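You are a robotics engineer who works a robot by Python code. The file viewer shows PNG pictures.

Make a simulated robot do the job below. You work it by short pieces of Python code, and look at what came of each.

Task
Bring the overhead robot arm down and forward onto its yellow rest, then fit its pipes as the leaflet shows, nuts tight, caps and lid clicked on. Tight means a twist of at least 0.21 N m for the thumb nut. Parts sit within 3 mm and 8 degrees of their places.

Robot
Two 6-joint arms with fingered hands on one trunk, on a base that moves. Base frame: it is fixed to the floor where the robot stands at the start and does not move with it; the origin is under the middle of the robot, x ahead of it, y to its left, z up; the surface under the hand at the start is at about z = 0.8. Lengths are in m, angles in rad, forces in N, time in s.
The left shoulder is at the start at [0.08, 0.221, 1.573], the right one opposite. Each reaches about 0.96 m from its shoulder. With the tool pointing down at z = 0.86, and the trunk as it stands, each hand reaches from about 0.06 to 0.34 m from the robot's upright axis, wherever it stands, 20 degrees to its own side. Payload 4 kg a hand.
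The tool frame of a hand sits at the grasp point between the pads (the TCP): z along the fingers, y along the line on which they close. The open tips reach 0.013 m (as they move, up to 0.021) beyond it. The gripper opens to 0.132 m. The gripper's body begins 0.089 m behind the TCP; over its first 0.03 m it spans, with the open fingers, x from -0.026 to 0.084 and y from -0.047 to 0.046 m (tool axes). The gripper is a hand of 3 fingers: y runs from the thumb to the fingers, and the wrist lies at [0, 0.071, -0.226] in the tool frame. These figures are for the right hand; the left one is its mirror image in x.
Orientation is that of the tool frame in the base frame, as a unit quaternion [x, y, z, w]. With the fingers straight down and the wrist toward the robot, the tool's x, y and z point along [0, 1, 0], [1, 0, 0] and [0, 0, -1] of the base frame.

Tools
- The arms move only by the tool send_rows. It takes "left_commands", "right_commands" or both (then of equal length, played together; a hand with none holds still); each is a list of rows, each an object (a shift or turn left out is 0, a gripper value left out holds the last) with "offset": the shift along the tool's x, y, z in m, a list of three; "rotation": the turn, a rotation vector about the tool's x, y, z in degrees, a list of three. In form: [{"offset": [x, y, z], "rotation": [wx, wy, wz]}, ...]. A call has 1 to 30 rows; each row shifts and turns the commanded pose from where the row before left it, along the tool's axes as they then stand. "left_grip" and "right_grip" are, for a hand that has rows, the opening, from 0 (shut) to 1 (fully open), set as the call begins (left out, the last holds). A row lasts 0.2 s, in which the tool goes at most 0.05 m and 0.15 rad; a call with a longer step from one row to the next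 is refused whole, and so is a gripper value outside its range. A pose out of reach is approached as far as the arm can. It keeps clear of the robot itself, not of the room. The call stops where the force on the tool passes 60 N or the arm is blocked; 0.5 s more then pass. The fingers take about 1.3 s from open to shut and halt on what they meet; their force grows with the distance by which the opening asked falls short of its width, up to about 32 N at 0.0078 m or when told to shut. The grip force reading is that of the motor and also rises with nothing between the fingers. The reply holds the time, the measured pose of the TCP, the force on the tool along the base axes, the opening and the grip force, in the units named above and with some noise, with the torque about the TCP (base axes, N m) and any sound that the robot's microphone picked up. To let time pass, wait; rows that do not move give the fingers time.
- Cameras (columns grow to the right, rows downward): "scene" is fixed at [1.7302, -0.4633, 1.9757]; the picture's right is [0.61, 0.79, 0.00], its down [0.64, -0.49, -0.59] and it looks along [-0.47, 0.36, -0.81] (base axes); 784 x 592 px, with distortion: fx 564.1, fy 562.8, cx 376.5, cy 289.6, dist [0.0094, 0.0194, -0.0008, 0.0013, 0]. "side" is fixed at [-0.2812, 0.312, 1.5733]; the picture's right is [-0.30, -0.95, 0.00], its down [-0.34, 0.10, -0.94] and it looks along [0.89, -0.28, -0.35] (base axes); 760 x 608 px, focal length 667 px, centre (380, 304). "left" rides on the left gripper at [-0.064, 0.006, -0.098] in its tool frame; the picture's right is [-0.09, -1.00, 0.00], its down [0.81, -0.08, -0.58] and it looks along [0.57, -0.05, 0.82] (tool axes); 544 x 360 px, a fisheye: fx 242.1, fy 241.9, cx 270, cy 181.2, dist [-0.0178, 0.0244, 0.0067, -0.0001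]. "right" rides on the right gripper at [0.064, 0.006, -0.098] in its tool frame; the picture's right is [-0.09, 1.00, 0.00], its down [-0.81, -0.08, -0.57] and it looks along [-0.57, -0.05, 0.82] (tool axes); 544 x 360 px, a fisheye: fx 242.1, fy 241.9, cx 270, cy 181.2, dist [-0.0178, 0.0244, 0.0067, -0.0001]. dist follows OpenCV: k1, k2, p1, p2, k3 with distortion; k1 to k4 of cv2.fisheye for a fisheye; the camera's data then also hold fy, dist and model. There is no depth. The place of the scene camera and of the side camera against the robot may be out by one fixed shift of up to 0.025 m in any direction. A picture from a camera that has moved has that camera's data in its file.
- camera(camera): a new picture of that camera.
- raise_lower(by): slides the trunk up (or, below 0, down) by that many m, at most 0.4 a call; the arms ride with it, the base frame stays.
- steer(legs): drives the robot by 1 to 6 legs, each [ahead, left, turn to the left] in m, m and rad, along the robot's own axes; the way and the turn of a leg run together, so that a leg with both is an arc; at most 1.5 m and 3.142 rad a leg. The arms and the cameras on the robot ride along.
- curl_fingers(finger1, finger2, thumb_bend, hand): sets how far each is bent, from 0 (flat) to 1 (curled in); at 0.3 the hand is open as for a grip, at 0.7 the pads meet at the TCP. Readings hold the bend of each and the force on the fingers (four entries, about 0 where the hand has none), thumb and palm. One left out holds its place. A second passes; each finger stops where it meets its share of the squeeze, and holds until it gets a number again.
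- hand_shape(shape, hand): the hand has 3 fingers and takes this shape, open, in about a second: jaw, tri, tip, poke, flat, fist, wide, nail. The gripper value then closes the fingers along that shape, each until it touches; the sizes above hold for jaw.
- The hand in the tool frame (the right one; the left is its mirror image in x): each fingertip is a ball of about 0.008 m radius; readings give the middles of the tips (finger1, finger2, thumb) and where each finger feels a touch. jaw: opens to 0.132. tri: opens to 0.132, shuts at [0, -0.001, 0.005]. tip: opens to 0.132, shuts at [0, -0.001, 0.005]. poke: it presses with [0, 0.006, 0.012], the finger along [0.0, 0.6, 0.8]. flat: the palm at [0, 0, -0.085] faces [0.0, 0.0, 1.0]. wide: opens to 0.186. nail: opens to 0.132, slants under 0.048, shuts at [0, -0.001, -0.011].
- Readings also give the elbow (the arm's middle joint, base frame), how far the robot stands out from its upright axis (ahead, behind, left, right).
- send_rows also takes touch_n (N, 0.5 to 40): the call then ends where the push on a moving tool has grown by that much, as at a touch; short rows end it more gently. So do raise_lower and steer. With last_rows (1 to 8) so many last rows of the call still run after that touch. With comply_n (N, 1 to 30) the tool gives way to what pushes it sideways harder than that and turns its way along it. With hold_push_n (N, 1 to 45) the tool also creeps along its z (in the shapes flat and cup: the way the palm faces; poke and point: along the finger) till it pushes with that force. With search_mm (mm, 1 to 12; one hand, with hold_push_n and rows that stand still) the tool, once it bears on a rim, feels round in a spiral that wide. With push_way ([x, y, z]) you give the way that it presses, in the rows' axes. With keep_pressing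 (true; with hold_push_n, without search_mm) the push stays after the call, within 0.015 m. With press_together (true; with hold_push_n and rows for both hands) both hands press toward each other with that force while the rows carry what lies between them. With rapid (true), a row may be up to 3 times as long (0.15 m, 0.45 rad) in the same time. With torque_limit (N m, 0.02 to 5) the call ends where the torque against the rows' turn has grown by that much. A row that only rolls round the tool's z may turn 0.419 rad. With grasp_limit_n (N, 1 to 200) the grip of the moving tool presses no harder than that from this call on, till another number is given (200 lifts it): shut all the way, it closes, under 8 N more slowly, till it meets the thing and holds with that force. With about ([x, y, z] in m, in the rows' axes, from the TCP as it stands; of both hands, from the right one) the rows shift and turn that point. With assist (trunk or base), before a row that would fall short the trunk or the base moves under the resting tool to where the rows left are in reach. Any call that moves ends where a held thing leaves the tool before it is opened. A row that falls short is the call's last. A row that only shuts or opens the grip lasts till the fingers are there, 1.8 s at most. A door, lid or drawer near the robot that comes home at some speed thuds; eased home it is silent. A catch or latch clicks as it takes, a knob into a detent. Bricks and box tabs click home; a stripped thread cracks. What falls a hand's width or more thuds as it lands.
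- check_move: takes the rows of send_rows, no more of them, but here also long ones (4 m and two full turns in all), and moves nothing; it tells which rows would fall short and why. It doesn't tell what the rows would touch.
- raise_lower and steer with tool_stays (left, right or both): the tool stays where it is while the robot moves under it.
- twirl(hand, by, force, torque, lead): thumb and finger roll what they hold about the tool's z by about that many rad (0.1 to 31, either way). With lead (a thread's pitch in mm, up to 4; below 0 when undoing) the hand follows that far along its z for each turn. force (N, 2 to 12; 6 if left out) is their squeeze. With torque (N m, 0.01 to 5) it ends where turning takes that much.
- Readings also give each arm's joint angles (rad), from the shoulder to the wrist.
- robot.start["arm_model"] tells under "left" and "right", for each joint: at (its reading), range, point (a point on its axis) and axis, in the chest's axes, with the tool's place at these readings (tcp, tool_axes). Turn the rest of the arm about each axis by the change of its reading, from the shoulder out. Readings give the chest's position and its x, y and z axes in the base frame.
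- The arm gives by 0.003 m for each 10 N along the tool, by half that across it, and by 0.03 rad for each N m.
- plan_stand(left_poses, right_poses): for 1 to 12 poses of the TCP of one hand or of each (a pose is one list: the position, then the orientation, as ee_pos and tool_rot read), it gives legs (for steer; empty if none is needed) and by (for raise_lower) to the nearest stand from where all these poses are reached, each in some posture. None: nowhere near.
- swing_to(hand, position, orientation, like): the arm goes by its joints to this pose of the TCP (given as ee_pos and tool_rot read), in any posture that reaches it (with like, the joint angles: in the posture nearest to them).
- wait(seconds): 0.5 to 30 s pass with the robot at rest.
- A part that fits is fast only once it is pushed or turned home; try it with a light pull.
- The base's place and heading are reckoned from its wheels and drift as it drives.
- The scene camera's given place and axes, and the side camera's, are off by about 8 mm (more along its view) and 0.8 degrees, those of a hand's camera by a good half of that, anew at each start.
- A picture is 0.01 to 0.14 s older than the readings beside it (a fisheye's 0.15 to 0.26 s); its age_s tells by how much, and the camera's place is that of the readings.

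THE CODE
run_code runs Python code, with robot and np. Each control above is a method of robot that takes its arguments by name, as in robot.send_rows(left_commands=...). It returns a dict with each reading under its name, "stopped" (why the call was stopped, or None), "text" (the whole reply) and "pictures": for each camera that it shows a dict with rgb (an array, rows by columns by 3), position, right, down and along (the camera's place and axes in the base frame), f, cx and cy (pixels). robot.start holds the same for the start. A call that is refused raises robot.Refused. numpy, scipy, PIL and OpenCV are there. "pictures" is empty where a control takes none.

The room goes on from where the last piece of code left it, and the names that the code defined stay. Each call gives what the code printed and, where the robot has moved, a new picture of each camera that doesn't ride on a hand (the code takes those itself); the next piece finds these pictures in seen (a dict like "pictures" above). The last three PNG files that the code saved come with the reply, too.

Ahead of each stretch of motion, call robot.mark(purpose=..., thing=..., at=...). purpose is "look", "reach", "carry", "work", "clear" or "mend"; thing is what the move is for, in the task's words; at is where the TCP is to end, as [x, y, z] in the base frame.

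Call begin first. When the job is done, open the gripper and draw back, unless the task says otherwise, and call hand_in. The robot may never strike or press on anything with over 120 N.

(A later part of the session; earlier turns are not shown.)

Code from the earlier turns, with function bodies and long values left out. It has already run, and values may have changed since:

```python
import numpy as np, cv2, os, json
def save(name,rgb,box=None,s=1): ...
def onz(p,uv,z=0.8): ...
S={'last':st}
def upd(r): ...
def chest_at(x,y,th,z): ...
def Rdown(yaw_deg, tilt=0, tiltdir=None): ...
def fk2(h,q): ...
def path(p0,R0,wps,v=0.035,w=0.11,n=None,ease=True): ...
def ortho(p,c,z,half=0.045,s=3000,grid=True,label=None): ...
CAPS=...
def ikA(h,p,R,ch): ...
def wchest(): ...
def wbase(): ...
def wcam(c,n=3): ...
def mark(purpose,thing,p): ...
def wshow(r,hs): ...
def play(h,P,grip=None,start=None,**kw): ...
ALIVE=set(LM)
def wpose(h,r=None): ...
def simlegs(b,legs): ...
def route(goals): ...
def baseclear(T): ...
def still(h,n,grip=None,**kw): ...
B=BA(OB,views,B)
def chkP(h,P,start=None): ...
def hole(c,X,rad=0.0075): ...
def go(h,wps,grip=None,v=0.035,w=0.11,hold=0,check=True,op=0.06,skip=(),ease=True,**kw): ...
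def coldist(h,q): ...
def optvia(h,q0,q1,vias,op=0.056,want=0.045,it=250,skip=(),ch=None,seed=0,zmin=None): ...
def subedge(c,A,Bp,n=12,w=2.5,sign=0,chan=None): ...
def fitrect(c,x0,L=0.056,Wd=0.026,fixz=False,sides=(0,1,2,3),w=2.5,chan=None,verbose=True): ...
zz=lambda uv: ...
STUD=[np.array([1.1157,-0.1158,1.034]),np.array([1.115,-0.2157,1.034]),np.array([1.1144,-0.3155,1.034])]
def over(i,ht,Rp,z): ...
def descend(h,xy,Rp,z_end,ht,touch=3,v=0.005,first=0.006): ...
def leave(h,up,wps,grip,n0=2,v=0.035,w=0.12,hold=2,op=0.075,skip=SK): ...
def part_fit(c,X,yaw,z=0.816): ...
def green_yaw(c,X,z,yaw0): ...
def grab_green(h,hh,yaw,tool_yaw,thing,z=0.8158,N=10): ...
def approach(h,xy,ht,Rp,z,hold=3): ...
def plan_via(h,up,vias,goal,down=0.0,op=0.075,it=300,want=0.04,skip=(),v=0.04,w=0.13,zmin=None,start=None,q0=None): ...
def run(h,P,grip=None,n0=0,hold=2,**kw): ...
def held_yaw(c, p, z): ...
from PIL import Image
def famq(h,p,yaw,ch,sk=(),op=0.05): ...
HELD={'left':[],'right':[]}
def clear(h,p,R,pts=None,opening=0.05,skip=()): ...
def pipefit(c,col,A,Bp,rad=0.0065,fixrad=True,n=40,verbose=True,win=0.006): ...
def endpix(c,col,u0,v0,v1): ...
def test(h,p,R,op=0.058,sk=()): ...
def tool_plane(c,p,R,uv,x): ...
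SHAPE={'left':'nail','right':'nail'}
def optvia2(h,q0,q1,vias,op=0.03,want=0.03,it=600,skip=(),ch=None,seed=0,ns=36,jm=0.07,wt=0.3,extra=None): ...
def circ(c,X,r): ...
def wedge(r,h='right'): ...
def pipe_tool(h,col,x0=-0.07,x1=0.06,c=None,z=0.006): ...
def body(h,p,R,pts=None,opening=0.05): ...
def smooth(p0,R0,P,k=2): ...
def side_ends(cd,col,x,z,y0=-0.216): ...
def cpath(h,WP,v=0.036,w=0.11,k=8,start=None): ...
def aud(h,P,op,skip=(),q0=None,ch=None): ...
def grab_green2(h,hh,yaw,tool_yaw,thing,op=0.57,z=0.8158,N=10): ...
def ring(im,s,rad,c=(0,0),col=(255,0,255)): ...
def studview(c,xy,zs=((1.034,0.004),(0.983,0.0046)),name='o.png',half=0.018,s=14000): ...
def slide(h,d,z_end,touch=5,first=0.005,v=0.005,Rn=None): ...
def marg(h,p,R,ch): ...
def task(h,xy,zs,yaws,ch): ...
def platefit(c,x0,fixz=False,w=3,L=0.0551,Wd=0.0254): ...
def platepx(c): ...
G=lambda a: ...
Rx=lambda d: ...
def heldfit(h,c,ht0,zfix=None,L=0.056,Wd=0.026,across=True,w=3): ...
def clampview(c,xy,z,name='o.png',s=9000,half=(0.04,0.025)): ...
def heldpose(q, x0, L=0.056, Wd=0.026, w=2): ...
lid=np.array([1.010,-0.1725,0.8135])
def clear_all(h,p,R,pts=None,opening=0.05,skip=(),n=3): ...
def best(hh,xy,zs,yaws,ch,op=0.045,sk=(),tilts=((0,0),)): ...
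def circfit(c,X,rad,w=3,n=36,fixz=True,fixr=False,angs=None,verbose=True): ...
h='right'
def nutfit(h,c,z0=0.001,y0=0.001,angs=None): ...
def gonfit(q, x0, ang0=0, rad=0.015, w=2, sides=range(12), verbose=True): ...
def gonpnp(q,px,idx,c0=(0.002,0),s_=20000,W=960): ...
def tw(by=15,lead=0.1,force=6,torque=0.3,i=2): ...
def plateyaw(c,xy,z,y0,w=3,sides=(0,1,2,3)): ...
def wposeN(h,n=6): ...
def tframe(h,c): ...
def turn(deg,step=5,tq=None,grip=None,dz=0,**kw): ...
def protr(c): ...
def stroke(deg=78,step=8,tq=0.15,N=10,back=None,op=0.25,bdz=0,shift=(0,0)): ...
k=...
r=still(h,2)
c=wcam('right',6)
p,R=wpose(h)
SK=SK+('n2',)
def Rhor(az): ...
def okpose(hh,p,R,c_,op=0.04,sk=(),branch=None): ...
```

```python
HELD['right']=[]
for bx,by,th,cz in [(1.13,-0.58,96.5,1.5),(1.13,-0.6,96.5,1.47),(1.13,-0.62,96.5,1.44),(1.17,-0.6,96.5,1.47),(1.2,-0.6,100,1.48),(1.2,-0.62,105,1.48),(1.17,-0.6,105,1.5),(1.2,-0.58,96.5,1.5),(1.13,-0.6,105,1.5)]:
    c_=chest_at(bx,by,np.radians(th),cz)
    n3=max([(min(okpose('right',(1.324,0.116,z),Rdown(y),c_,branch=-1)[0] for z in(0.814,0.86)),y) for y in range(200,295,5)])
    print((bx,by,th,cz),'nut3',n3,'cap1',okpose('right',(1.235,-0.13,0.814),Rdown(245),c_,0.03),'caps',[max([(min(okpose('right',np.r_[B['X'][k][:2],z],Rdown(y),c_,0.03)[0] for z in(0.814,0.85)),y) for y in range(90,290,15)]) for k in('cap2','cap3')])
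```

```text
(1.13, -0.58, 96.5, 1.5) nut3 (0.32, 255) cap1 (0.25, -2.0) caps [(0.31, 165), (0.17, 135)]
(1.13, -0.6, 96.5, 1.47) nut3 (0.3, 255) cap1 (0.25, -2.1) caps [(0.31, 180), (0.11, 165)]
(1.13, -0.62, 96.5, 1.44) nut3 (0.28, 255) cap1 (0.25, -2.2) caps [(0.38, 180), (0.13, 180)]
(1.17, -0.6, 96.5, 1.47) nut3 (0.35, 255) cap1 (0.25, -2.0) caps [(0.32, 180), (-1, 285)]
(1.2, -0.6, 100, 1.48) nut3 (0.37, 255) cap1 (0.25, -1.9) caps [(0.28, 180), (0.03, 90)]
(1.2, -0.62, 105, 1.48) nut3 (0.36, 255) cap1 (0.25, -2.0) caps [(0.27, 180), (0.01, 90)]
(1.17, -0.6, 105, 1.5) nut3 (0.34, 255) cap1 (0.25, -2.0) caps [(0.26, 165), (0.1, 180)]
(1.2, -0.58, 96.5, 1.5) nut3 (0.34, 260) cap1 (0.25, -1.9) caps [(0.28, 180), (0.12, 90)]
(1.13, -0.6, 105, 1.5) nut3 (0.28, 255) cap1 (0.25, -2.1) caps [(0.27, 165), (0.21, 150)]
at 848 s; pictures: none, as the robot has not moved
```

```python
SHAPE['left']='tip'
for bx,by,th,cz in [(1.13,-0.58,96.5,1.58),(1.13,-0.6,96.5,1.58),(1.13,-0.6,102,1.58),(1.13,-0.6,102,1.49),(1.13,-0.755,96.5,1.58),(1.13,-0.755,96.5,1.5)]:
    c_=chest_at(bx,by,np.radians(th),cz)
    rng=[y for y in range(160,310,5) if okpose('right',(1.115,-0.116,1.025),Rdown(y)@Rx(-2),c_,0.035,SK,-1)[0]>0.08]
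    n3=max([(min(okpose('right',(1.324,0.116,z),Rdown(y),c_,branch=-1)[0] for z in(0.814,0.86)),y) for y in range(200,295,5)])
    print((bx,by,th,cz),'n3',n3,'s1',(rng[0],rng[-1]) if rng else None,'cap1',okpose('right',(1.235,-0.13,0.814),Rdown(245),c_,0.03))
    print('    caps',[max([(min(okpose('right',np.r_[B['X'][k][:2],z],Rdown(y),c_,0.03)[0] for z in(0.814,0.85)),y) for y in range(90,290,15)]) for k in('cap2','cap3')],
      'studs',[max([(min(okpose('right',np.r_[STUD[i][:2],z],Rdown(y),c_,0.03,SK,-1)[0] for z in(1.04,1.08)),y) for y in range(210,300,10)]) for i in range(3)],
      'hor',[max([(okpose('right',np.r_[STUD[i][:2],1.05],Rhor(a),c_,0.03,SK),a) for a in range(120,230,10)],key=lambda t:t[0][0]) for i in range(3)])
    print('    lid',[(round(float(m[0]),2),None if m[1] is None else round(m[1][6],1)) for m in (marg('left',lid,Rdown(243),c_),marg('left',lid,Rdown(298),c_),marg('right',lid,Rdown(238),c_))],'housing',[max([(round(float(marg(hh,(1.115,-0.416,1.0),Rdown(y),c_)[0]),2),y) for y in range(0,360,15)]) for hh in('left','right')])
SHAPE['left']='nail'
```

```text
(1.13, -0.58, 96.5, 1.58) n3 (-1, 290) s1 (205, 290) cap1 (0.25, -1.9)
    caps [(0.41, 165), (0.31, 150)] studs [(0.42, 270), (0.41, 260), (0.27, 270)] hor [((0.5, 0.4), 120), ((0.44, 0.6), 140), ((0.42, 0.9), 160)]
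    lid [(0.27, np.float64(2.7)), (0.54, np.float64(-1.8)), (0.39, np.float64(-1.2))] housing [(0.42, 150), (0.42, 45)]
(1.13, -0.6, 96.5, 1.58) n3 (-1, 290) s1 (205, 290) cap1 (0.25, -1.9)
    caps [(0.5, 165), (0.35, 150)] studs [(0.42, 270), (0.44, 260), (0.29, 270)] hor [((0.47, 0.4), 120), ((0.44, 0.7), 140), ((0.47, 0.6), 150)]
    lid [(0.3, np.float64(2.7)), (0.6, np.float64(-1.8)), (0.3, np.float64(-1.2))] housing [(0.45, 150), (0.44, 45)]
(1.13, -0.6, 102, 1.58) n3 (-1, 290) s1 (205, 290) cap1 (0.25, -1.9)
    caps [(0.42, 165), (0.36, 150)] studs [(0.42, 270), (0.39, 260), (0.27, 260)] hor [((0.46, 0.4), 120), ((0.44, 0.7), 140), ((0.4, 1.0), 160)]
    lid [(0.31, np.float64(2.7)), (0.66, np.float64(-1.8)), (0.44, np.float64(-1.3))] housing [(0.45, 165), (0.4, 285)]
(1.13, -0.6, 102, 1.49) n3 (0.29, 255) s1 (225, 285) cap1 (0.25, -2.1)
    caps [(0.31, 165), (0.21, 150)] studs [(0.34, 270), (0.18, 270), (0.05, 270)] hor [((0.5, 0.2), 120), ((0.44, 0.4), 140), ((0.26, 0.8), 160)]
    lid [(0.19, np.float64(2.8)), (0.56, np.float64(-2.0)), (0.57, np.float64(-1.5))] housing [(0.23, 270), (0.16, 45)]
(1.13, -0.755, 96.5, 1.58) n3 (-1, 290) s1 (160, 280) cap1 (-1, None)
    caps [(0.46, 285), (0.14, 195)] studs [(0.42, 260), (0.56, 260), (0.51, 270)] hor [((0.6, 0.8), 130), ((0.42, 2.4), 160), ((0.36, 0.8), 140)]
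    lid [(0.11, np.float64(2.3)), (-1.0, None), (-1.0, None)] housing [(0.5, 270), (0.49, 285)]
(1.13, -0.755, 96.5, 1.5) n3 (-1, 290) s1 (195, 280) cap1 (0.25, -2.1)
    caps [(0.54, 195), (0.16, 195)] studs [(0.42, 260), (0.4, 260), (0.35, 270)] hor [((0.52, 0.8), 140), ((0.39, 0.2), 120), ((0.36, 0.5), 140)]
    lid [(0.34, np.float64(2.7)), (0.63, np.float64(-2.1)), (-1.0, None)] housing [(0.41, 270), (0.36, 0)]
at 848 s; pictures: none, as the robot has not moved
```

```python
p,R=wpose(h);b0=wbase()
P0=[(p+[-0.0005,0.0005,0.0005],R),(p+[-0.0005,0.0005,0.004],R)]+path(p+[-0.0005,0.0005,0.004],R,[(p+[0,0,0.04],Rdown(226))],v=0.015,ease=False)
PR=P0+cpath(h,[((1.18,-0.215,1.075),238),((1.28,-0.21,1.06),250),((1.345,-0.2,1.02),255)],start=P0[-1],v=0.036,k=6)
qe=aud(h,PR,0.042,skip=('s2','n2','p2','u2'));print(chkP(h,PR))
legs=route([(1.13,-0.6,b0[2])]);print(legs,baseclear(simlegs(b0,legs)))
ch=wchest()
for hh,q_ in(('right',qe),('left',np.array(S['last']['left_joint angles']))):
    out=[]
    for s_,dz_ in [(0,0),(0.33,0),(0.66,0),(1,0),(1,-0.05),(1,-0.1)]:
        cp=ch[0]+[s_*(1.13-b0[0]),s_*(-0.6-b0[1]),dz_];pp,RR,pts,_=fk2(hh,q_);out.append(clear(hh,ch[1]@pp+cp,ch[1]@RR,pts@ch[1].T+cp,0.042))
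    print(hh,out)
```

```text
right 14 clear [18, 22, 34, 46, 58, 61, 68, 77, 92, 111, 127, 132, 122, 114] (0.018, 'fing-orange') ikerr 0.0001 jm 0.17 col 0.211 dq 0.15 qend [ 0.09  0.02  0.    1.77 -0.2  -1.13 -2.83]
True
[[0.15383318392302453, -0.017924042996222626, 0.0]] 0.3994825911471326
right [(0.114, 'fing-post'), (0.084, 'cam-post'), (0.053, 'cam-post'), (0.037, 'cam-post'), (0.037, 'cam-post'), (0.037, 'cam-post')]
left [(0.275, 'fing-leaf'), (0.231, 'fing-leaf'), (0.188, 'fing-leaf'), (0.143, 'fing-leaf'), (0.118, 'fing-leaf'), (0.093, 'fing-leaf')]
at 848 s; pictures: scene, side
```

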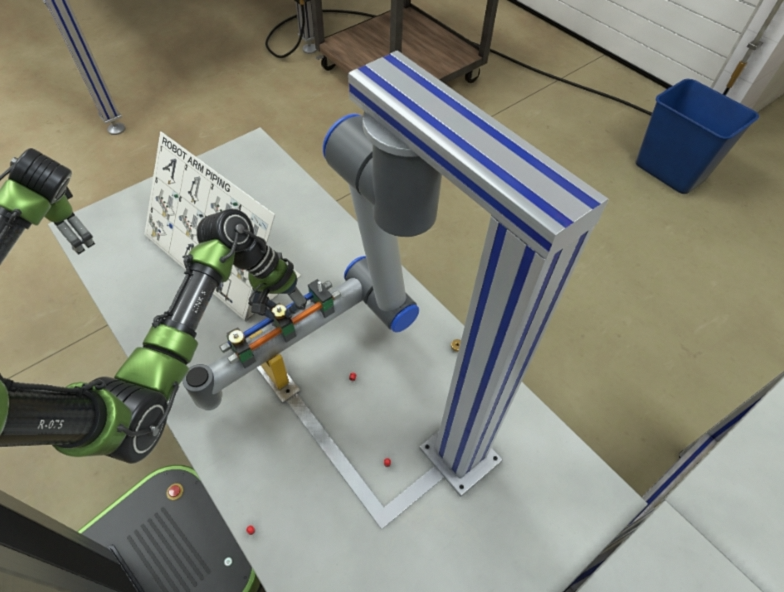

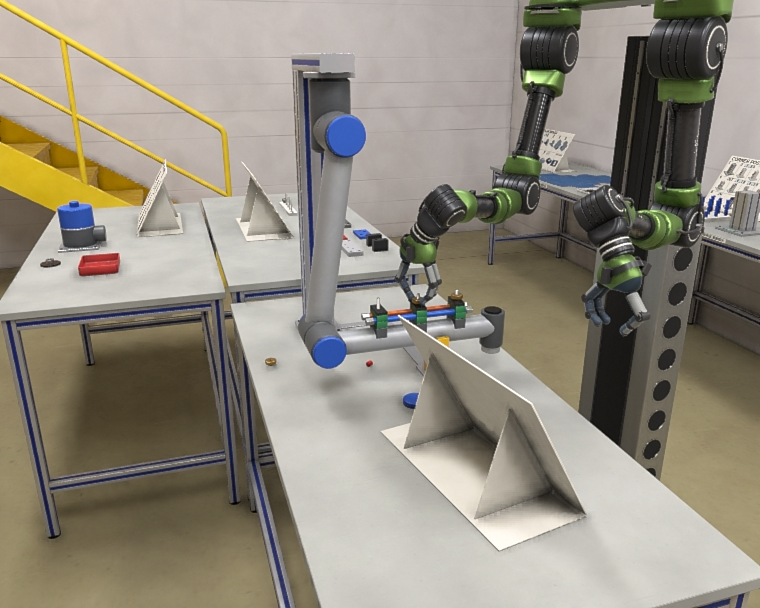

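```python
PR=P0+cpath(h,[((1.18,-0.215,1.075),236),((1.27,-0.21,1.06),246),((1.335,-0.2,1.03),250)],start=P0[-1],v=0.036,k=6)
assert chkP(h,PR)
mark('clear','thumb nut on stud 2',P0[-1][0]);r=play(h,P0,grip=0.34,start=(p,R))
mark('reach','thumb nut for stud 1',[1.324,0.116,0.814]);r=play(h,PR[len(P0):],start=P0[-1])
r=upd(robot.steer(legs=[[0.154,-0.018,0.0]]));wshow(r,[h])
r=upd(robot.raise_lower(by=-0.1));wshow(r,[h])
c=wcam('right',4);save('b.png',c['rgb'],None,2);cl=wcam('left',4);save('a.png',cl['rgb'],None,2);print(sorted(ALIVE))
```

```text
t 851.1 stopped: None base [ 1.1295 -0.7549  1.6838] chest z 1.5798
right p [ 1.1132 -0.2172  1.0603] z [-0.003 -0.002 -1.   ] yaw -134.6 F [0.6, 0.6, -0.2] M [0.02, 0.04, 0.01] w 0.0469 g 0.1 ff [0.1, 0.0, 0.1, 0.0, 0.1, 0.1] q [-0.504, 0.257, 0.0, 1.607, -0.688, -1.684, -1.888]
t 853.6 stopped: None base [ 1.1295 -0.7549  1.6838] chest z 1.5791
right p [ 1.3333 -0.2014  1.0292] z [-0.002  0.001 -1.   ] yaw -110.8 F [0.0, -0.4, 0.0] M [-0.03, 0.01, 0.01] w 0.0469 g 0.0 ff [0.0, 0.0, 0.1, 0.1, 0.0, 0.0] q [0.037, 0.012, 0.0, 1.817, -0.297, -1.192, -2.683]
t 856.0 stopped: None base [ 1.1251 -0.6049  1.6848] chest z 1.578
right p [ 1.3322 -0.0482  1.0301] z [-0.002  0.004 -1.   ] yaw -110.7 F [-0.4, 0.8, 1.0] M [0.02, 0.0, -0.01] w 0.0469 g 0.1 ff [0.1, 0.0, 0.0, 0.0, 0.0, 0.1] q [0.035, 0.012, 0.0, 1.819, -0.298, -1.194, -2.681]
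t 857.9 stopped: None base [ 1.1251 -0.605   1.6848] chest z 1.4788
right p [ 1.3332 -0.0479  0.9299] z [-0.001  0.004 -1.   ] yaw -110.7 F [0.5, 0.9, -0.6] M [0.02, -0.03, -0.03] w 0.0469 g 0.0 ff [0.0, 0.1, 0.0, 0.0, 0.0, 0.0] q [0.037, 0.012, 0.0, 1.819, -0.297, -1.194, -2.683]
['cap1', 'cap2', 'cap3', 'g1', 'lid', 'nut1', 'nut2', 'nut3', 'pl1', 'pl2']
at 858 s; pictures: scene, side, b.png, a.png
```

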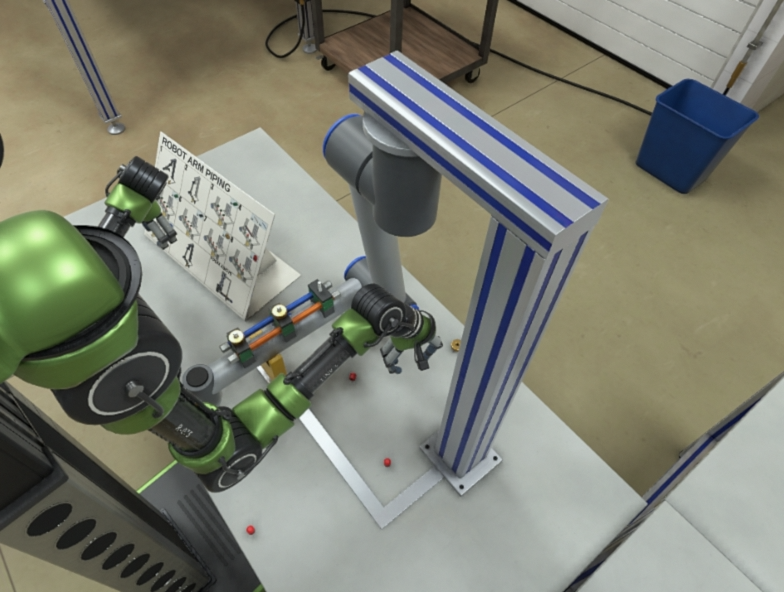

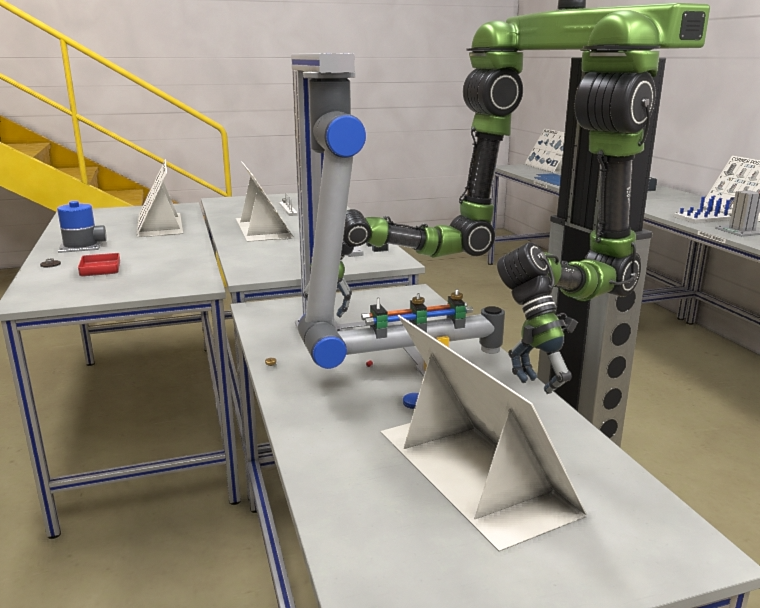

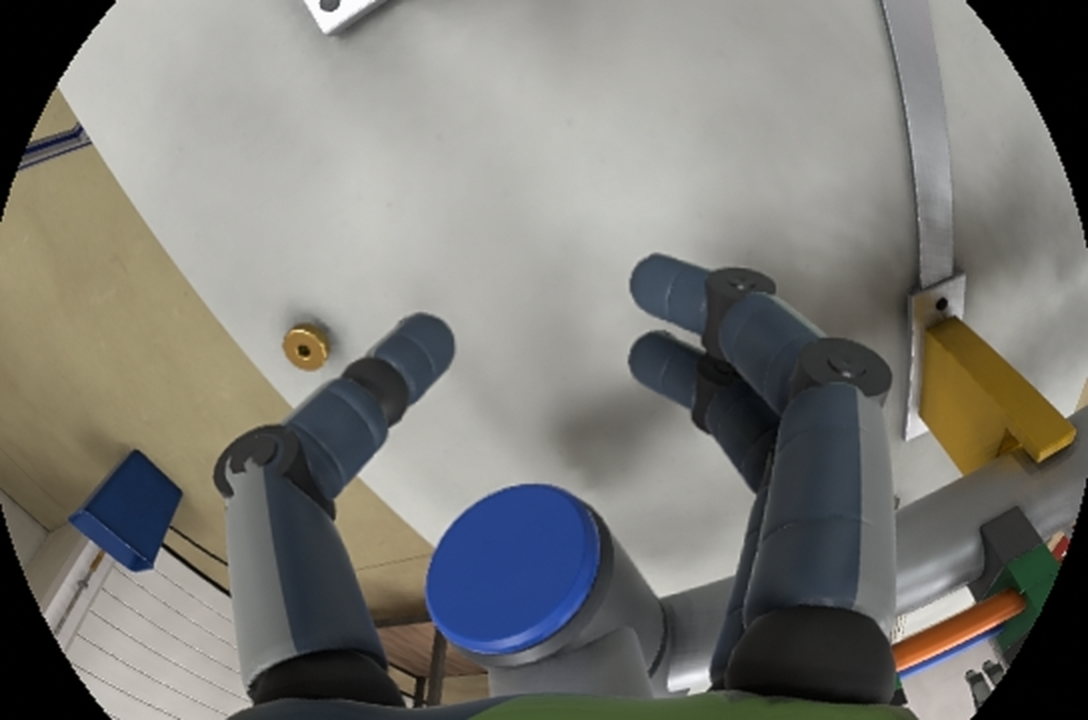

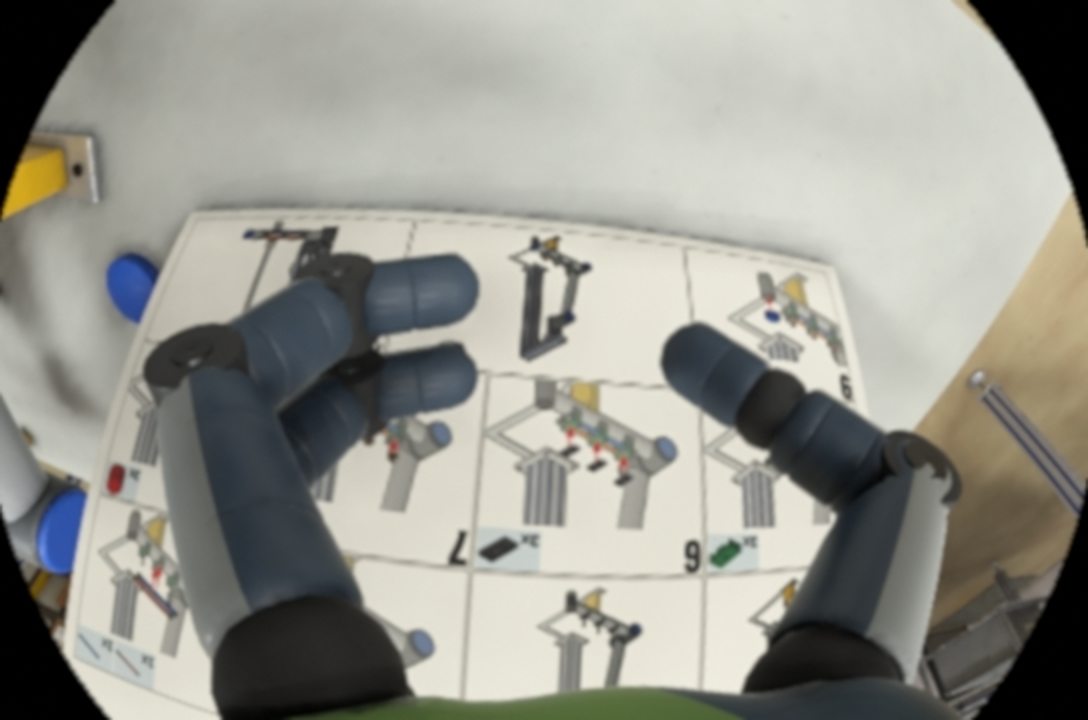

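```python
for k in('g1','nut1','nut2','pl1','pl2'): ALIVE.discard(k)
c=wcam('right',4);print(onz(c,(304/2-.25,350/2-.25),0.8135),B['X']['nut3'])
n3=onz(c,(304/2-.25,350/2-.25),0.8135)[:2];ch=wchest()
Rg=Rdown(256)@Rx(-1)
P=cpath(h,[((1.335,0.04,0.895),254),((n3[0]+0.004,n3[1]-0.01,0.852),Rg),((n3[0],n3[1],0.836),Rg)],v=0.028,k=6)
aud(h,P,0.046);print(chkP(h,P),test(h,np.r_[n3,0.813],Rg,0.046))
```

```text
[1.3248 0.1153 0.8135] [1.3237 0.1161 0.8082]
right 9 clear [50, 47, 40, 32, 28, 30, 36, 36, 35] (0.028, 'fing-elbow') ikerr 0.0 jm 0.25 col 0.222 dq 0.17 qend [ 0.06  0.56  0.    0.77 -0.29 -0.69 -2.68]
True [(0.37, (0.035, 'fore-upper'), 0.402, [0.06, 0.6, 0.0, 0.62, -0.33, -0.59, -2.63])]
at 858 s; pictures: scene, side
```

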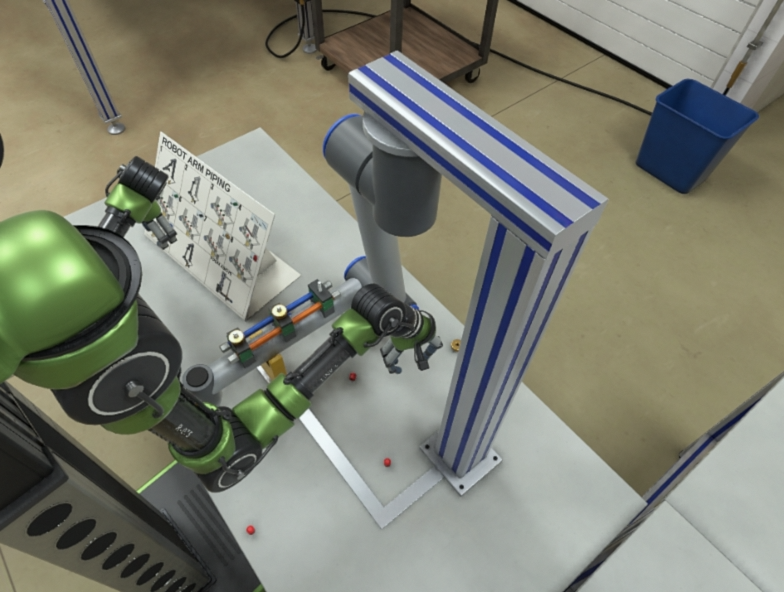

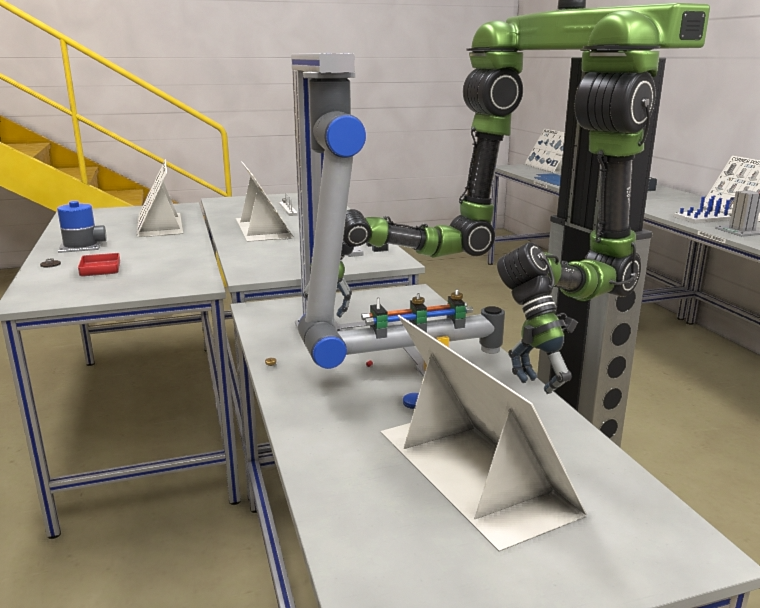

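```python
r=play(h,P+[P[-1]]*2)
c=wcam('right',6);p,R=wpose(h)
x=circfit(c,np.r_[n3,0.8135],0.0148,angs=np.arange(80,255,8),w=6);x=circfit(c,x[:3],0.0148,angs=np.arange(80,255,8),w=2,fixr=True)
Image.fromarray(ortho(c,x[:2],0.8135,0.03,10000)).save('a.png')
assert np.linalg.norm(x[:2]-n3)<0.005
tg=np.r_[x[:2],0.8125]-Rg@np.array([0,0.0,0.0])
P=path(p,R,[(tg+[0,0,0.007],Rg)],v=0.005,ease=False)+[(tg+[0,0,d],Rg) for d in (0.005,0.003,0.0015,0,-0.001,-0.002)]
r=play(h,P,start=(p,R),touch_n=3.5)
c=wcam('right',4);q=tframe(h,c);Image.fromarray(ortho(q,(0,0),0.001,0.035,10000)).save('b.png')
```

```text
t 860.2 stopped: None base [ 1.1251 -0.605   1.6848] chest z 1.4795
right p [1.3234 0.115  0.8356] z [-0.004 -0.021 -1.   ] yaw -104.1 F [-0.5, 0.2, 0.3] M [-0.01, -0.02, -0.05] w 0.0469 g 0.0 ff [0.0, 0.0, 0.0, 0.1, 0.1, 0.1] q [0.058, 0.532, 0.0, 0.819, -0.288, -0.716, -2.684]
   left_mean force : [0.2, 0.25, -0.33]
   right_mean force : [0.02, 0.28, -0.13]
circ [1.3232 0.1136 0.8135 0.0149] n 22 res 0.23
circ [1.3231 0.1136 0.8135 0.0148] n 22 res 0.19
t 862.8 stopped: stopped in row 10 (right hand): the force on the tool changed by as much as was asked; the commanded pose now lies on the row's line, as far along as the tool got base [ 1.1251 -0.605   1.6848] chest z 1.4794
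right p [1.3238 0.1158 0.8127] z [-0.003 -0.012 -1.   ] yaw -104.1 F [0.2, 0.5, 0.7] M [-0.04, -0.04, -0.04] w 0.0449 g 0.2 ff [0.5, 0.1, 0.1, 0.0, 0.5, 0.0] q [0.058, 0.557, 0.0, 0.707, -0.326, -0.623, -2.635]
   right_touch : [[0.0127, 0.0295, 0.015], None, [0.0026, -0.0341, 0.0146]]
   stopped in row 10 (right hand) : the force on the tool changed by as much as was asked; the commanded pose now lies on the row's line, as far along as the tool got
at 863 s; pictures: scene, side, a.png, b.png
```

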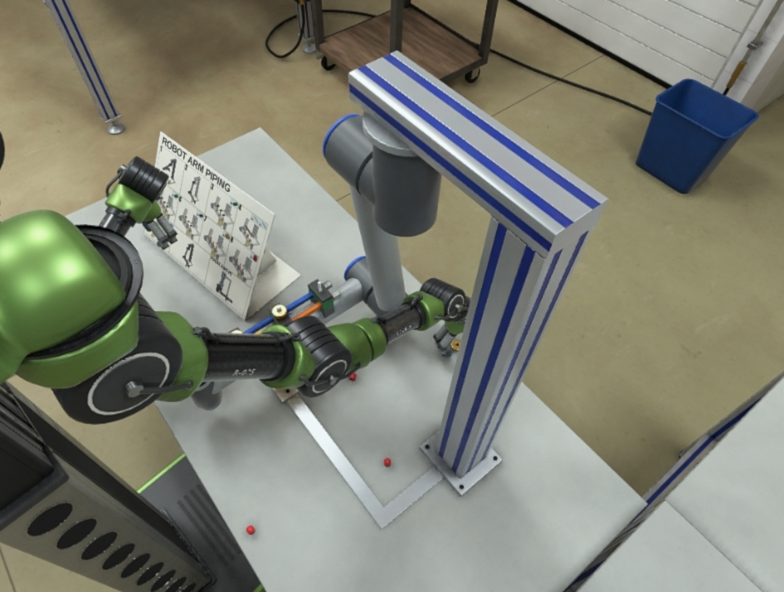

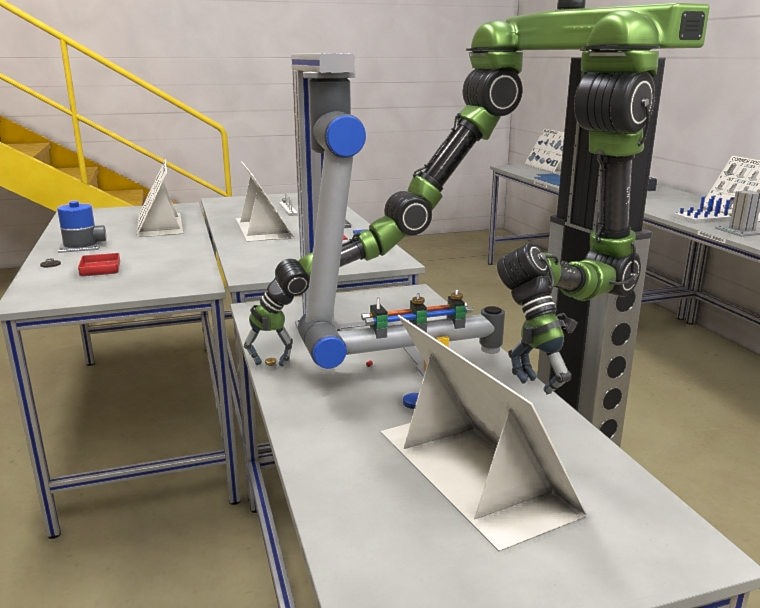

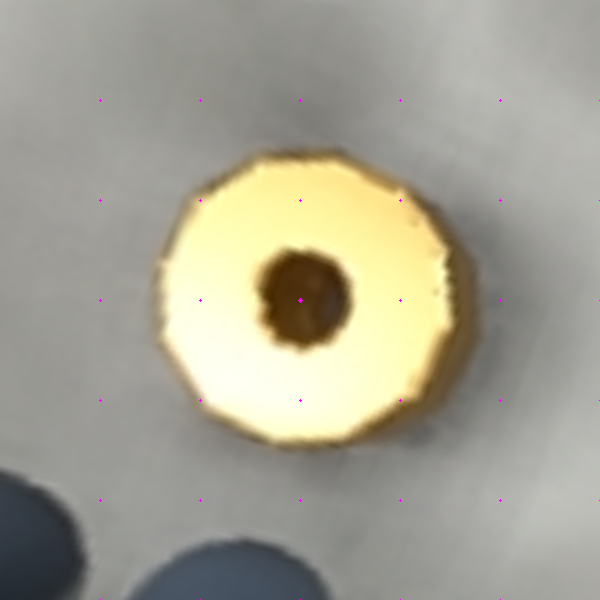

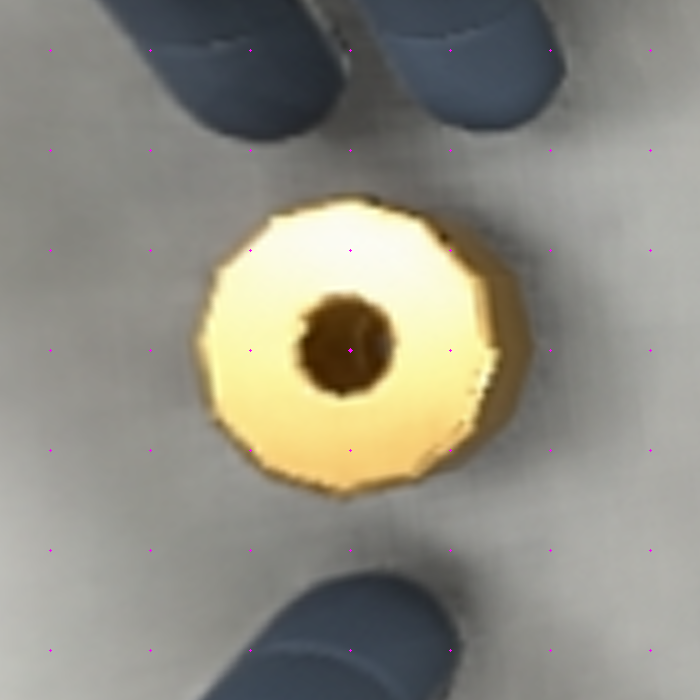

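```python
r=still(h,1,grip=0,grasp_limit_n=9)
p,R=wpose(h);mark('carry','thumb nut for stud 1',[1.115,-0.116,1.026])
P=[(p+[a,b_,d],R) for a,b_,d in ((0,0,0.002),(0,0,0.006),(0,-0.001,0.013),(0.001,-0.005,0.022),(0.003,-0.014,0.032))]
r=play(h,P,start=(p,R));assert r['right_width']>0.017
HELD['right']=[((0,0,0.004),0.015)]
P=cpath(h,[((1.336,0.04,0.895),254),((1.335,-0.06,0.94),252),((1.315,-0.13,0.975),256)],v=0.028,k=6)
aud(h,P,0.022);assert chkP(h,P)
r=play(h,P)
r=upd(robot.raise_lower(by=0.1));wshow(r,[h])
c=wcam('right',8);q=tframe(h,c);Image.fromarray(ortho(q,(0.002,0),0.0,0.024,20000,grid=True)).save('a.png');print(r['right_fingertips']);save('b.png',c['rgb'],None,2)
```

```text
t 863.6 stopped: None base [ 1.1251 -0.605   1.6848] chest z 1.4795
right p [1.3235 0.1142 0.8135] z [-0.004 -0.009 -1.   ] yaw -104.0 F [0.2, 1.3, 2.7] M [0.07, 0.0, 0.02] w 0.0311 g 0.0 ff [0.5, 0.0, 0.1, 0.0, 2.3, 0.0] q [0.056, 0.553, 0.0, 0.712, -0.328, -0.623, -2.634]
   left_mean force : [0.02, 0.32, 0.07]
   right_mean force : [0.08, 0.28, 1.79]
   right_touch : [[0.0157, 0.0205, 0.0148], None, [0.0011, -0.0285, 0.0146]]
  tips [[0.0115, 0.0213, 0.0055], [-0.0115, 0.0229, 0.0053], [-0.0002, -0.0264, 0.0035]]
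t 865.2 stopped: None base [ 1.1251 -0.605   1.6848] chest z 1.4795
right p [1.3263 0.0998 0.8453] z [-0.004 -0.01  -1.   ] yaw -104.2 F [0.4, -0.2, -0.8] M [-0.01, 0.02, 0.0] w 0.0215 g 7.6 ff [3.8, 2.7, 0.1, 0.0, 6.3, 0.0] q [0.063, 0.45, 0.0, 0.983, -0.264, -0.784, -2.719]
   right_touch : [[0.0077, 0.012, 0.0049], [-0.0072, 0.0118, 0.0051], [-0.0006, -0.0149, 0.0046]]
right 12 clear [33, 31, 31, 35, 43, 48, 48, 52, 61, 76, 85, 88] (0.031, 'fing-elbow') ikerr 0.0001 jm 0.21 col 0.147 dq 0.16 qend [-0.01 -0.17  0.    2.13 -0.24 -1.31 -2.79]
t 868.1 stopped: None base [ 1.1251 -0.605   1.6848] chest z 1.4802
right p [ 1.316  -0.1287  0.977 ] z [-0.002  0.001 -1.   ] yaw -104.1 F [0.4, 0.5, -0.2] M [0.01, 0.03, 0.02] w 0.0216 g 9.4 ff [4.8, 3.7, 0.1, 0.1, 7.9, 0.0] q [-0.012, -0.176, 0.0, 2.152, -0.241, -1.318, -2.789]
   right_touch : [[0.0083, 0.0121, 0.0049], [-0.0064, 0.0113, 0.005], [-0.0005, -0.0139, 0.0045]]
t 869.9 stopped: None base [ 1.1251 -0.605   1.6848] chest z 1.5804
right p [ 1.3174 -0.1299  1.0762] z [-0.003 -0.004 -1.   ] yaw -104.1 F [-0.5, 0.4, -0.7] M [0.0, 0.02, 0.0] w 0.0216 g 8.6 ff [4.8, 3.7, 0.0, 0.0, 8.0, 0.0] q [-0.01, -0.176, 0.0, 2.15, -0.239, -1.319, -2.791]
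   right_touch : [[0.0076, 0.0125, 0.0051], [-0.0069, 0.0114, 0.0048], [0.0005, -0.0158, 0.0041]]
[[0.0119, 0.0159, 0.005], [-0.0118, 0.0144, 0.0053], [-0.0001, -0.0216, 0.0029]]
at 870 s; pictures: scene, side, a.png, b.png
```

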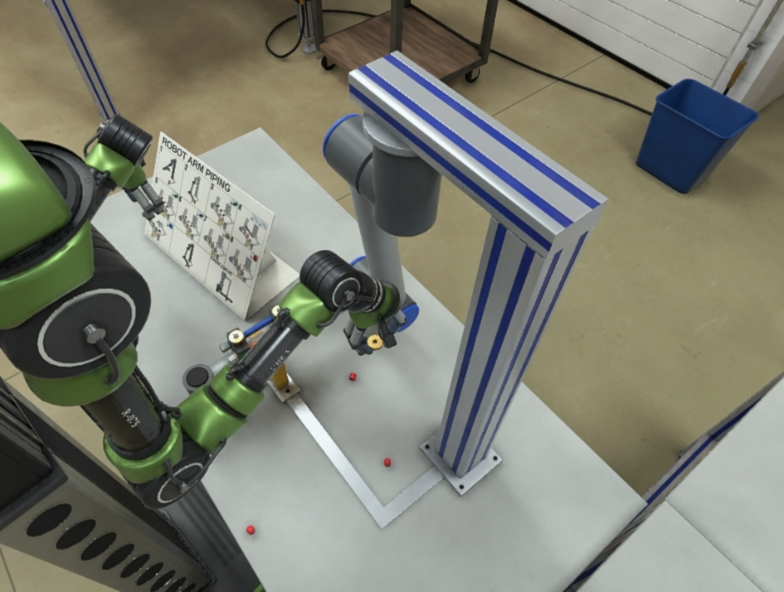

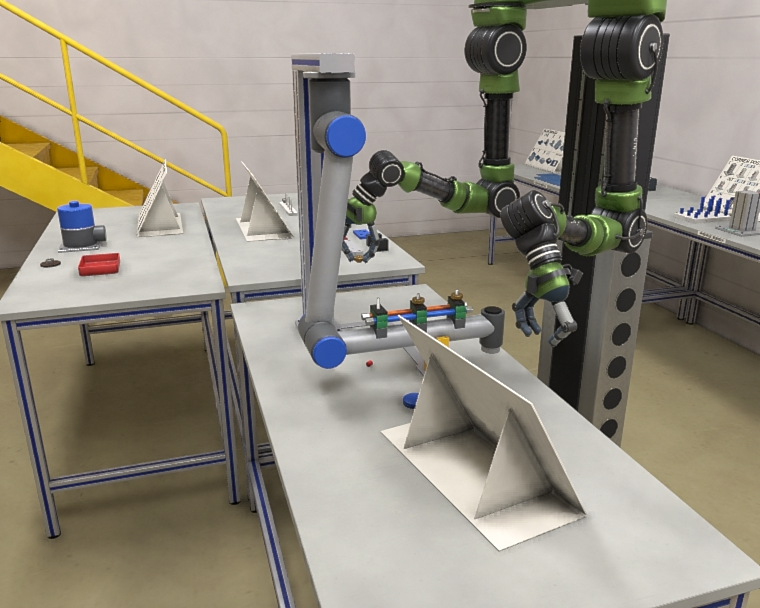

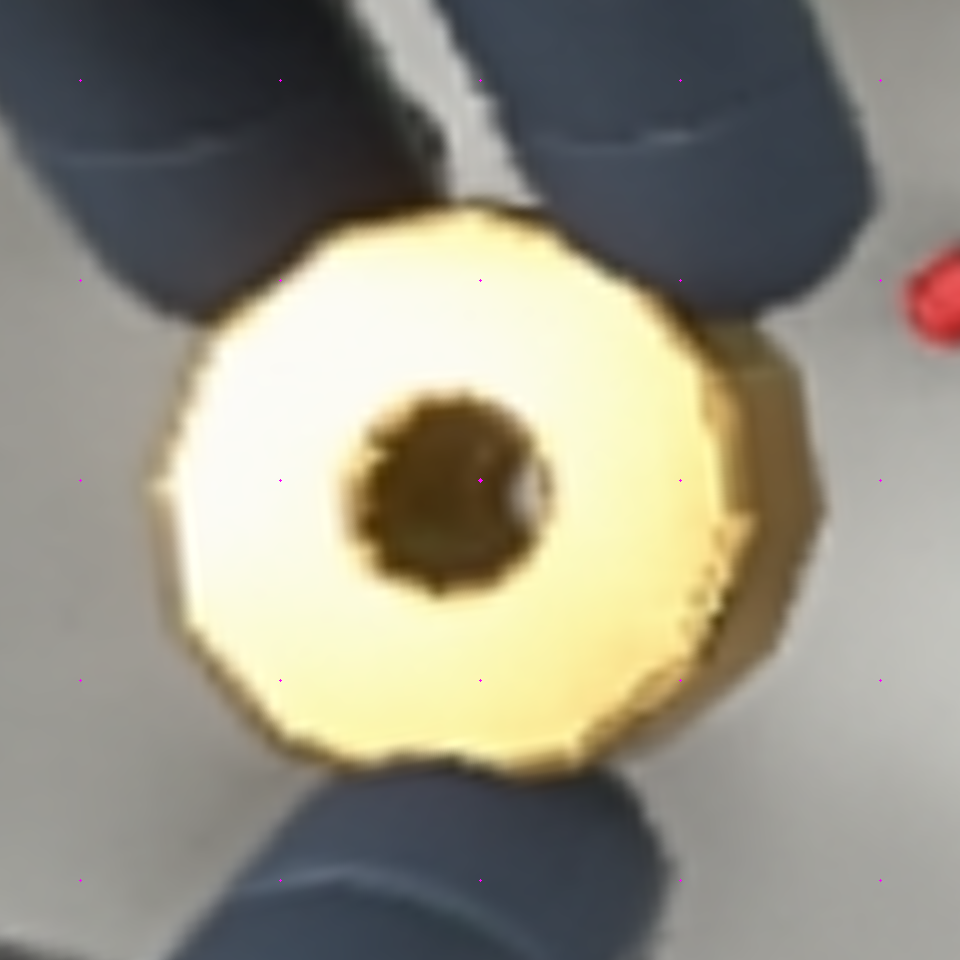

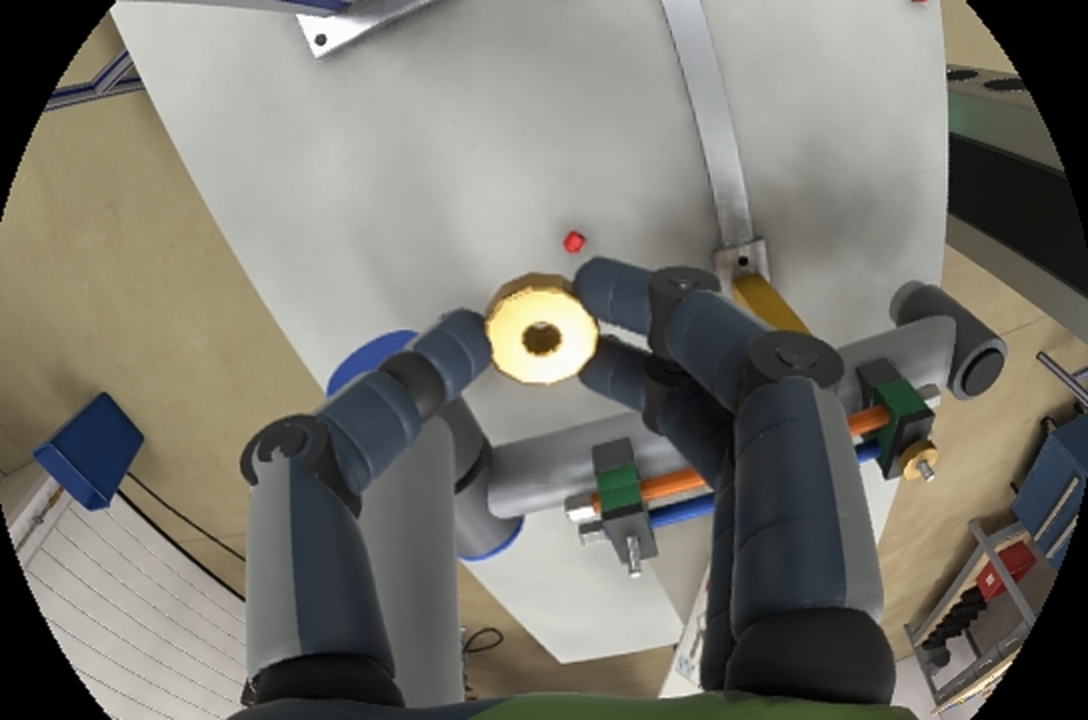

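```python
nb=np.array([0.0003,-0.0012,0.0145]);Rn=Rdown(285)@Rx(-2);tg=np.array([1.115,-0.1165,1.084]);ch=wchest()
P=cpath(h,[((1.23,-0.16,1.092),Rdown(266)@Rx(-1)),((1.15,-0.145,1.094),Rdown(278)@Rx(-2)),(tg,Rn)],v=0.028,w=0.1,k=6)
aud(h,P,0.022);assert chkP(h,P)
print([(y,okpose(h,(1.115,-0.116,1.024),Rdown(y)@Rx(-2),ch,0.035,SK,-1)) for y in (195,200,205,285,290)])
r=play(h,P+[P[-1]]*2)
c=wcam('right',6);p,R=wpose(h);hbw=p+R@nb;print(hbw)
studview(c,hbw[:2],zs=((1.034,0.004),(1.006,0.004)),name='a.png');clampview(c,hbw[:2],1.006,'b.png')
```

```text
right 10 clear [53, 62, 61, 54, 44, 41, 43, 42, 30, 25] (0.025, 'cam-upper') ikerr 0.0 jm 0.14 col 0.143 dq 0.08 qend [-0.45  0.05  0.    1.94 -0.19 -1.35 -2.86]
[(195, (0.05, -1.4)), (200, (0.09, -1.5)), (205, (0.14, -1.5)), (285, (0.17, -2.8)), (290, (0.07, -2.9))]
t 873.0 stopped: None base [ 1.1251 -0.605   1.6848] chest z 1.5799
right p [ 1.1134 -0.1162  1.0864] z [ 0.009 -0.03  -1.   ] yaw -75.0 F [-0.1, 0.8, -0.5] M [0.0, 0.04, 0.0] w 0.0215 g 9.0 ff [4.7, 3.8, 0.0, 0.0, 7.9, 0.1] q [-0.463, 0.038, 0.0, 1.962, -0.197, -1.36, -2.85]
   left_mean force : [0.38, -0.2, 0.2]
   right_mean force : [-0.13, -0.1, -0.46]
   right_touch : [[0.0071, 0.0117, 0.0055], [-0.0072, 0.0105, 0.0052], [0.0005, -0.0149, 0.0034]]
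[ 1.1136 -0.1153  1.0718]
at 873 s; pictures: scene, side, a.png, b.png
```

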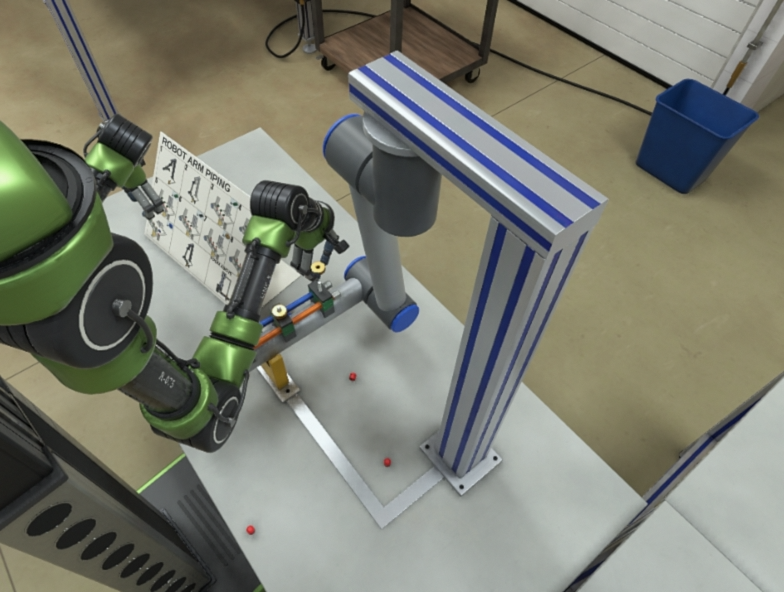

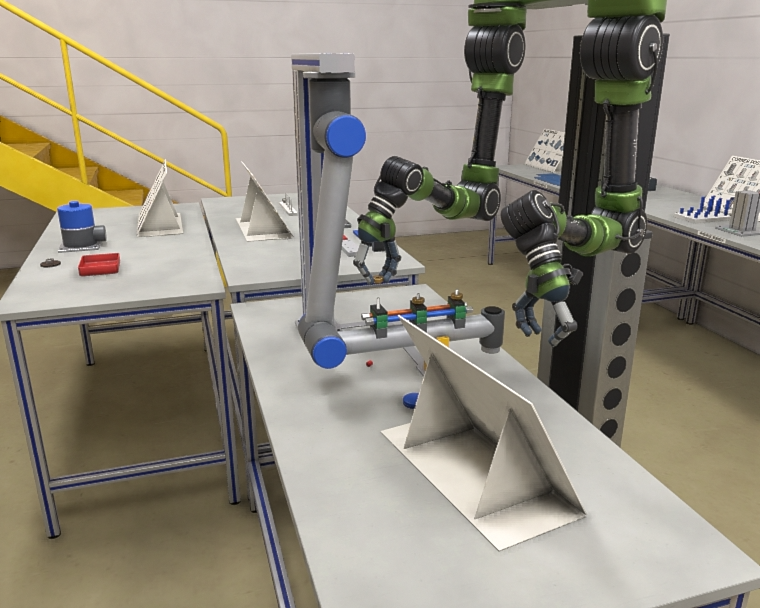

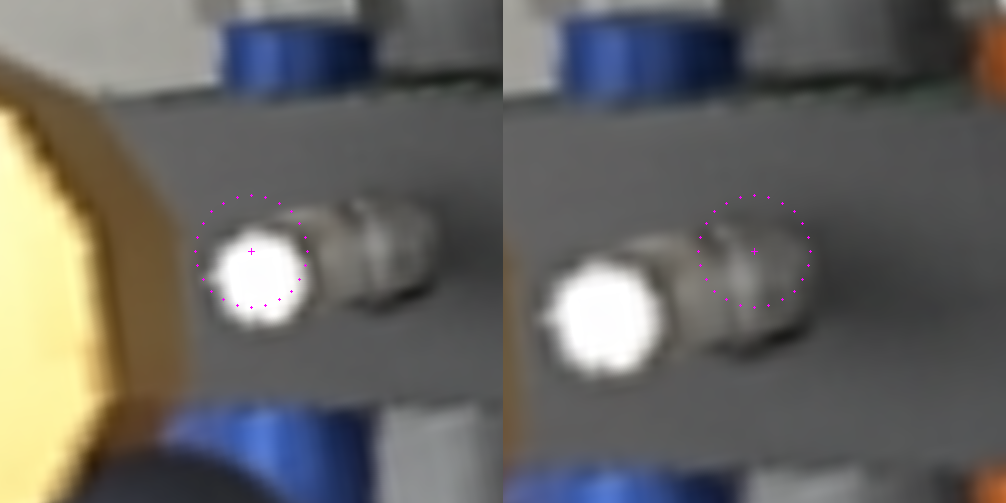

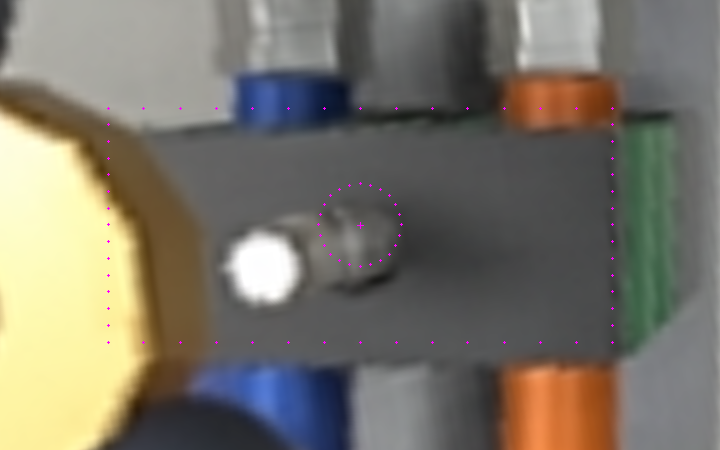

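```python
a=p[:2]+[0.0006,-0.0018]
P=path(p,R,[(np.r_[a,1.066],R),(np.r_[a,1.0555],R)],v=0.008,ease=False)
r=play(h,P+[P[-1]]*2,start=(p,R))
c=wcam('right',8);p,R=wpose(h);hbw=p+R@nb;print(hbw)
studview(c,hbw[:2],zs=((p[2]-0.0005,0.0148),(1.0065,0.004)),name='a.png',half=0.02);clampview(c,hbw[:2],1.0065,'b.png')
```

```text
t 874.2 stopped: None base [ 1.1251 -0.605   1.6848] chest z 1.5799
right p [ 1.115  -0.1193  1.0549] z [ 0.01 -0.03 -1.  ] yaw -74.9 F [-0.2, -0.4, -0.5] M [-0.01, -0.03, -0.02] w 0.0215 g 9.3 ff [4.8, 3.8, 0.0, 0.0, 7.9, 0.1] q [-0.463, 0.01, 0.0, 1.902, -0.202, -1.274, -2.833]
   left_mean force : [0.29, 0.06, 0.18]
   right_mean force : [0.34, -0.19, -0.78]
   right_touch : [[0.008, 0.0123, 0.0052], [-0.007, 0.011, 0.005], [-0.0004, -0.0158, 0.0044]]
[ 1.1151 -0.1185  1.0404]
at 874 s; pictures: scene, side, a.png, b.png
```

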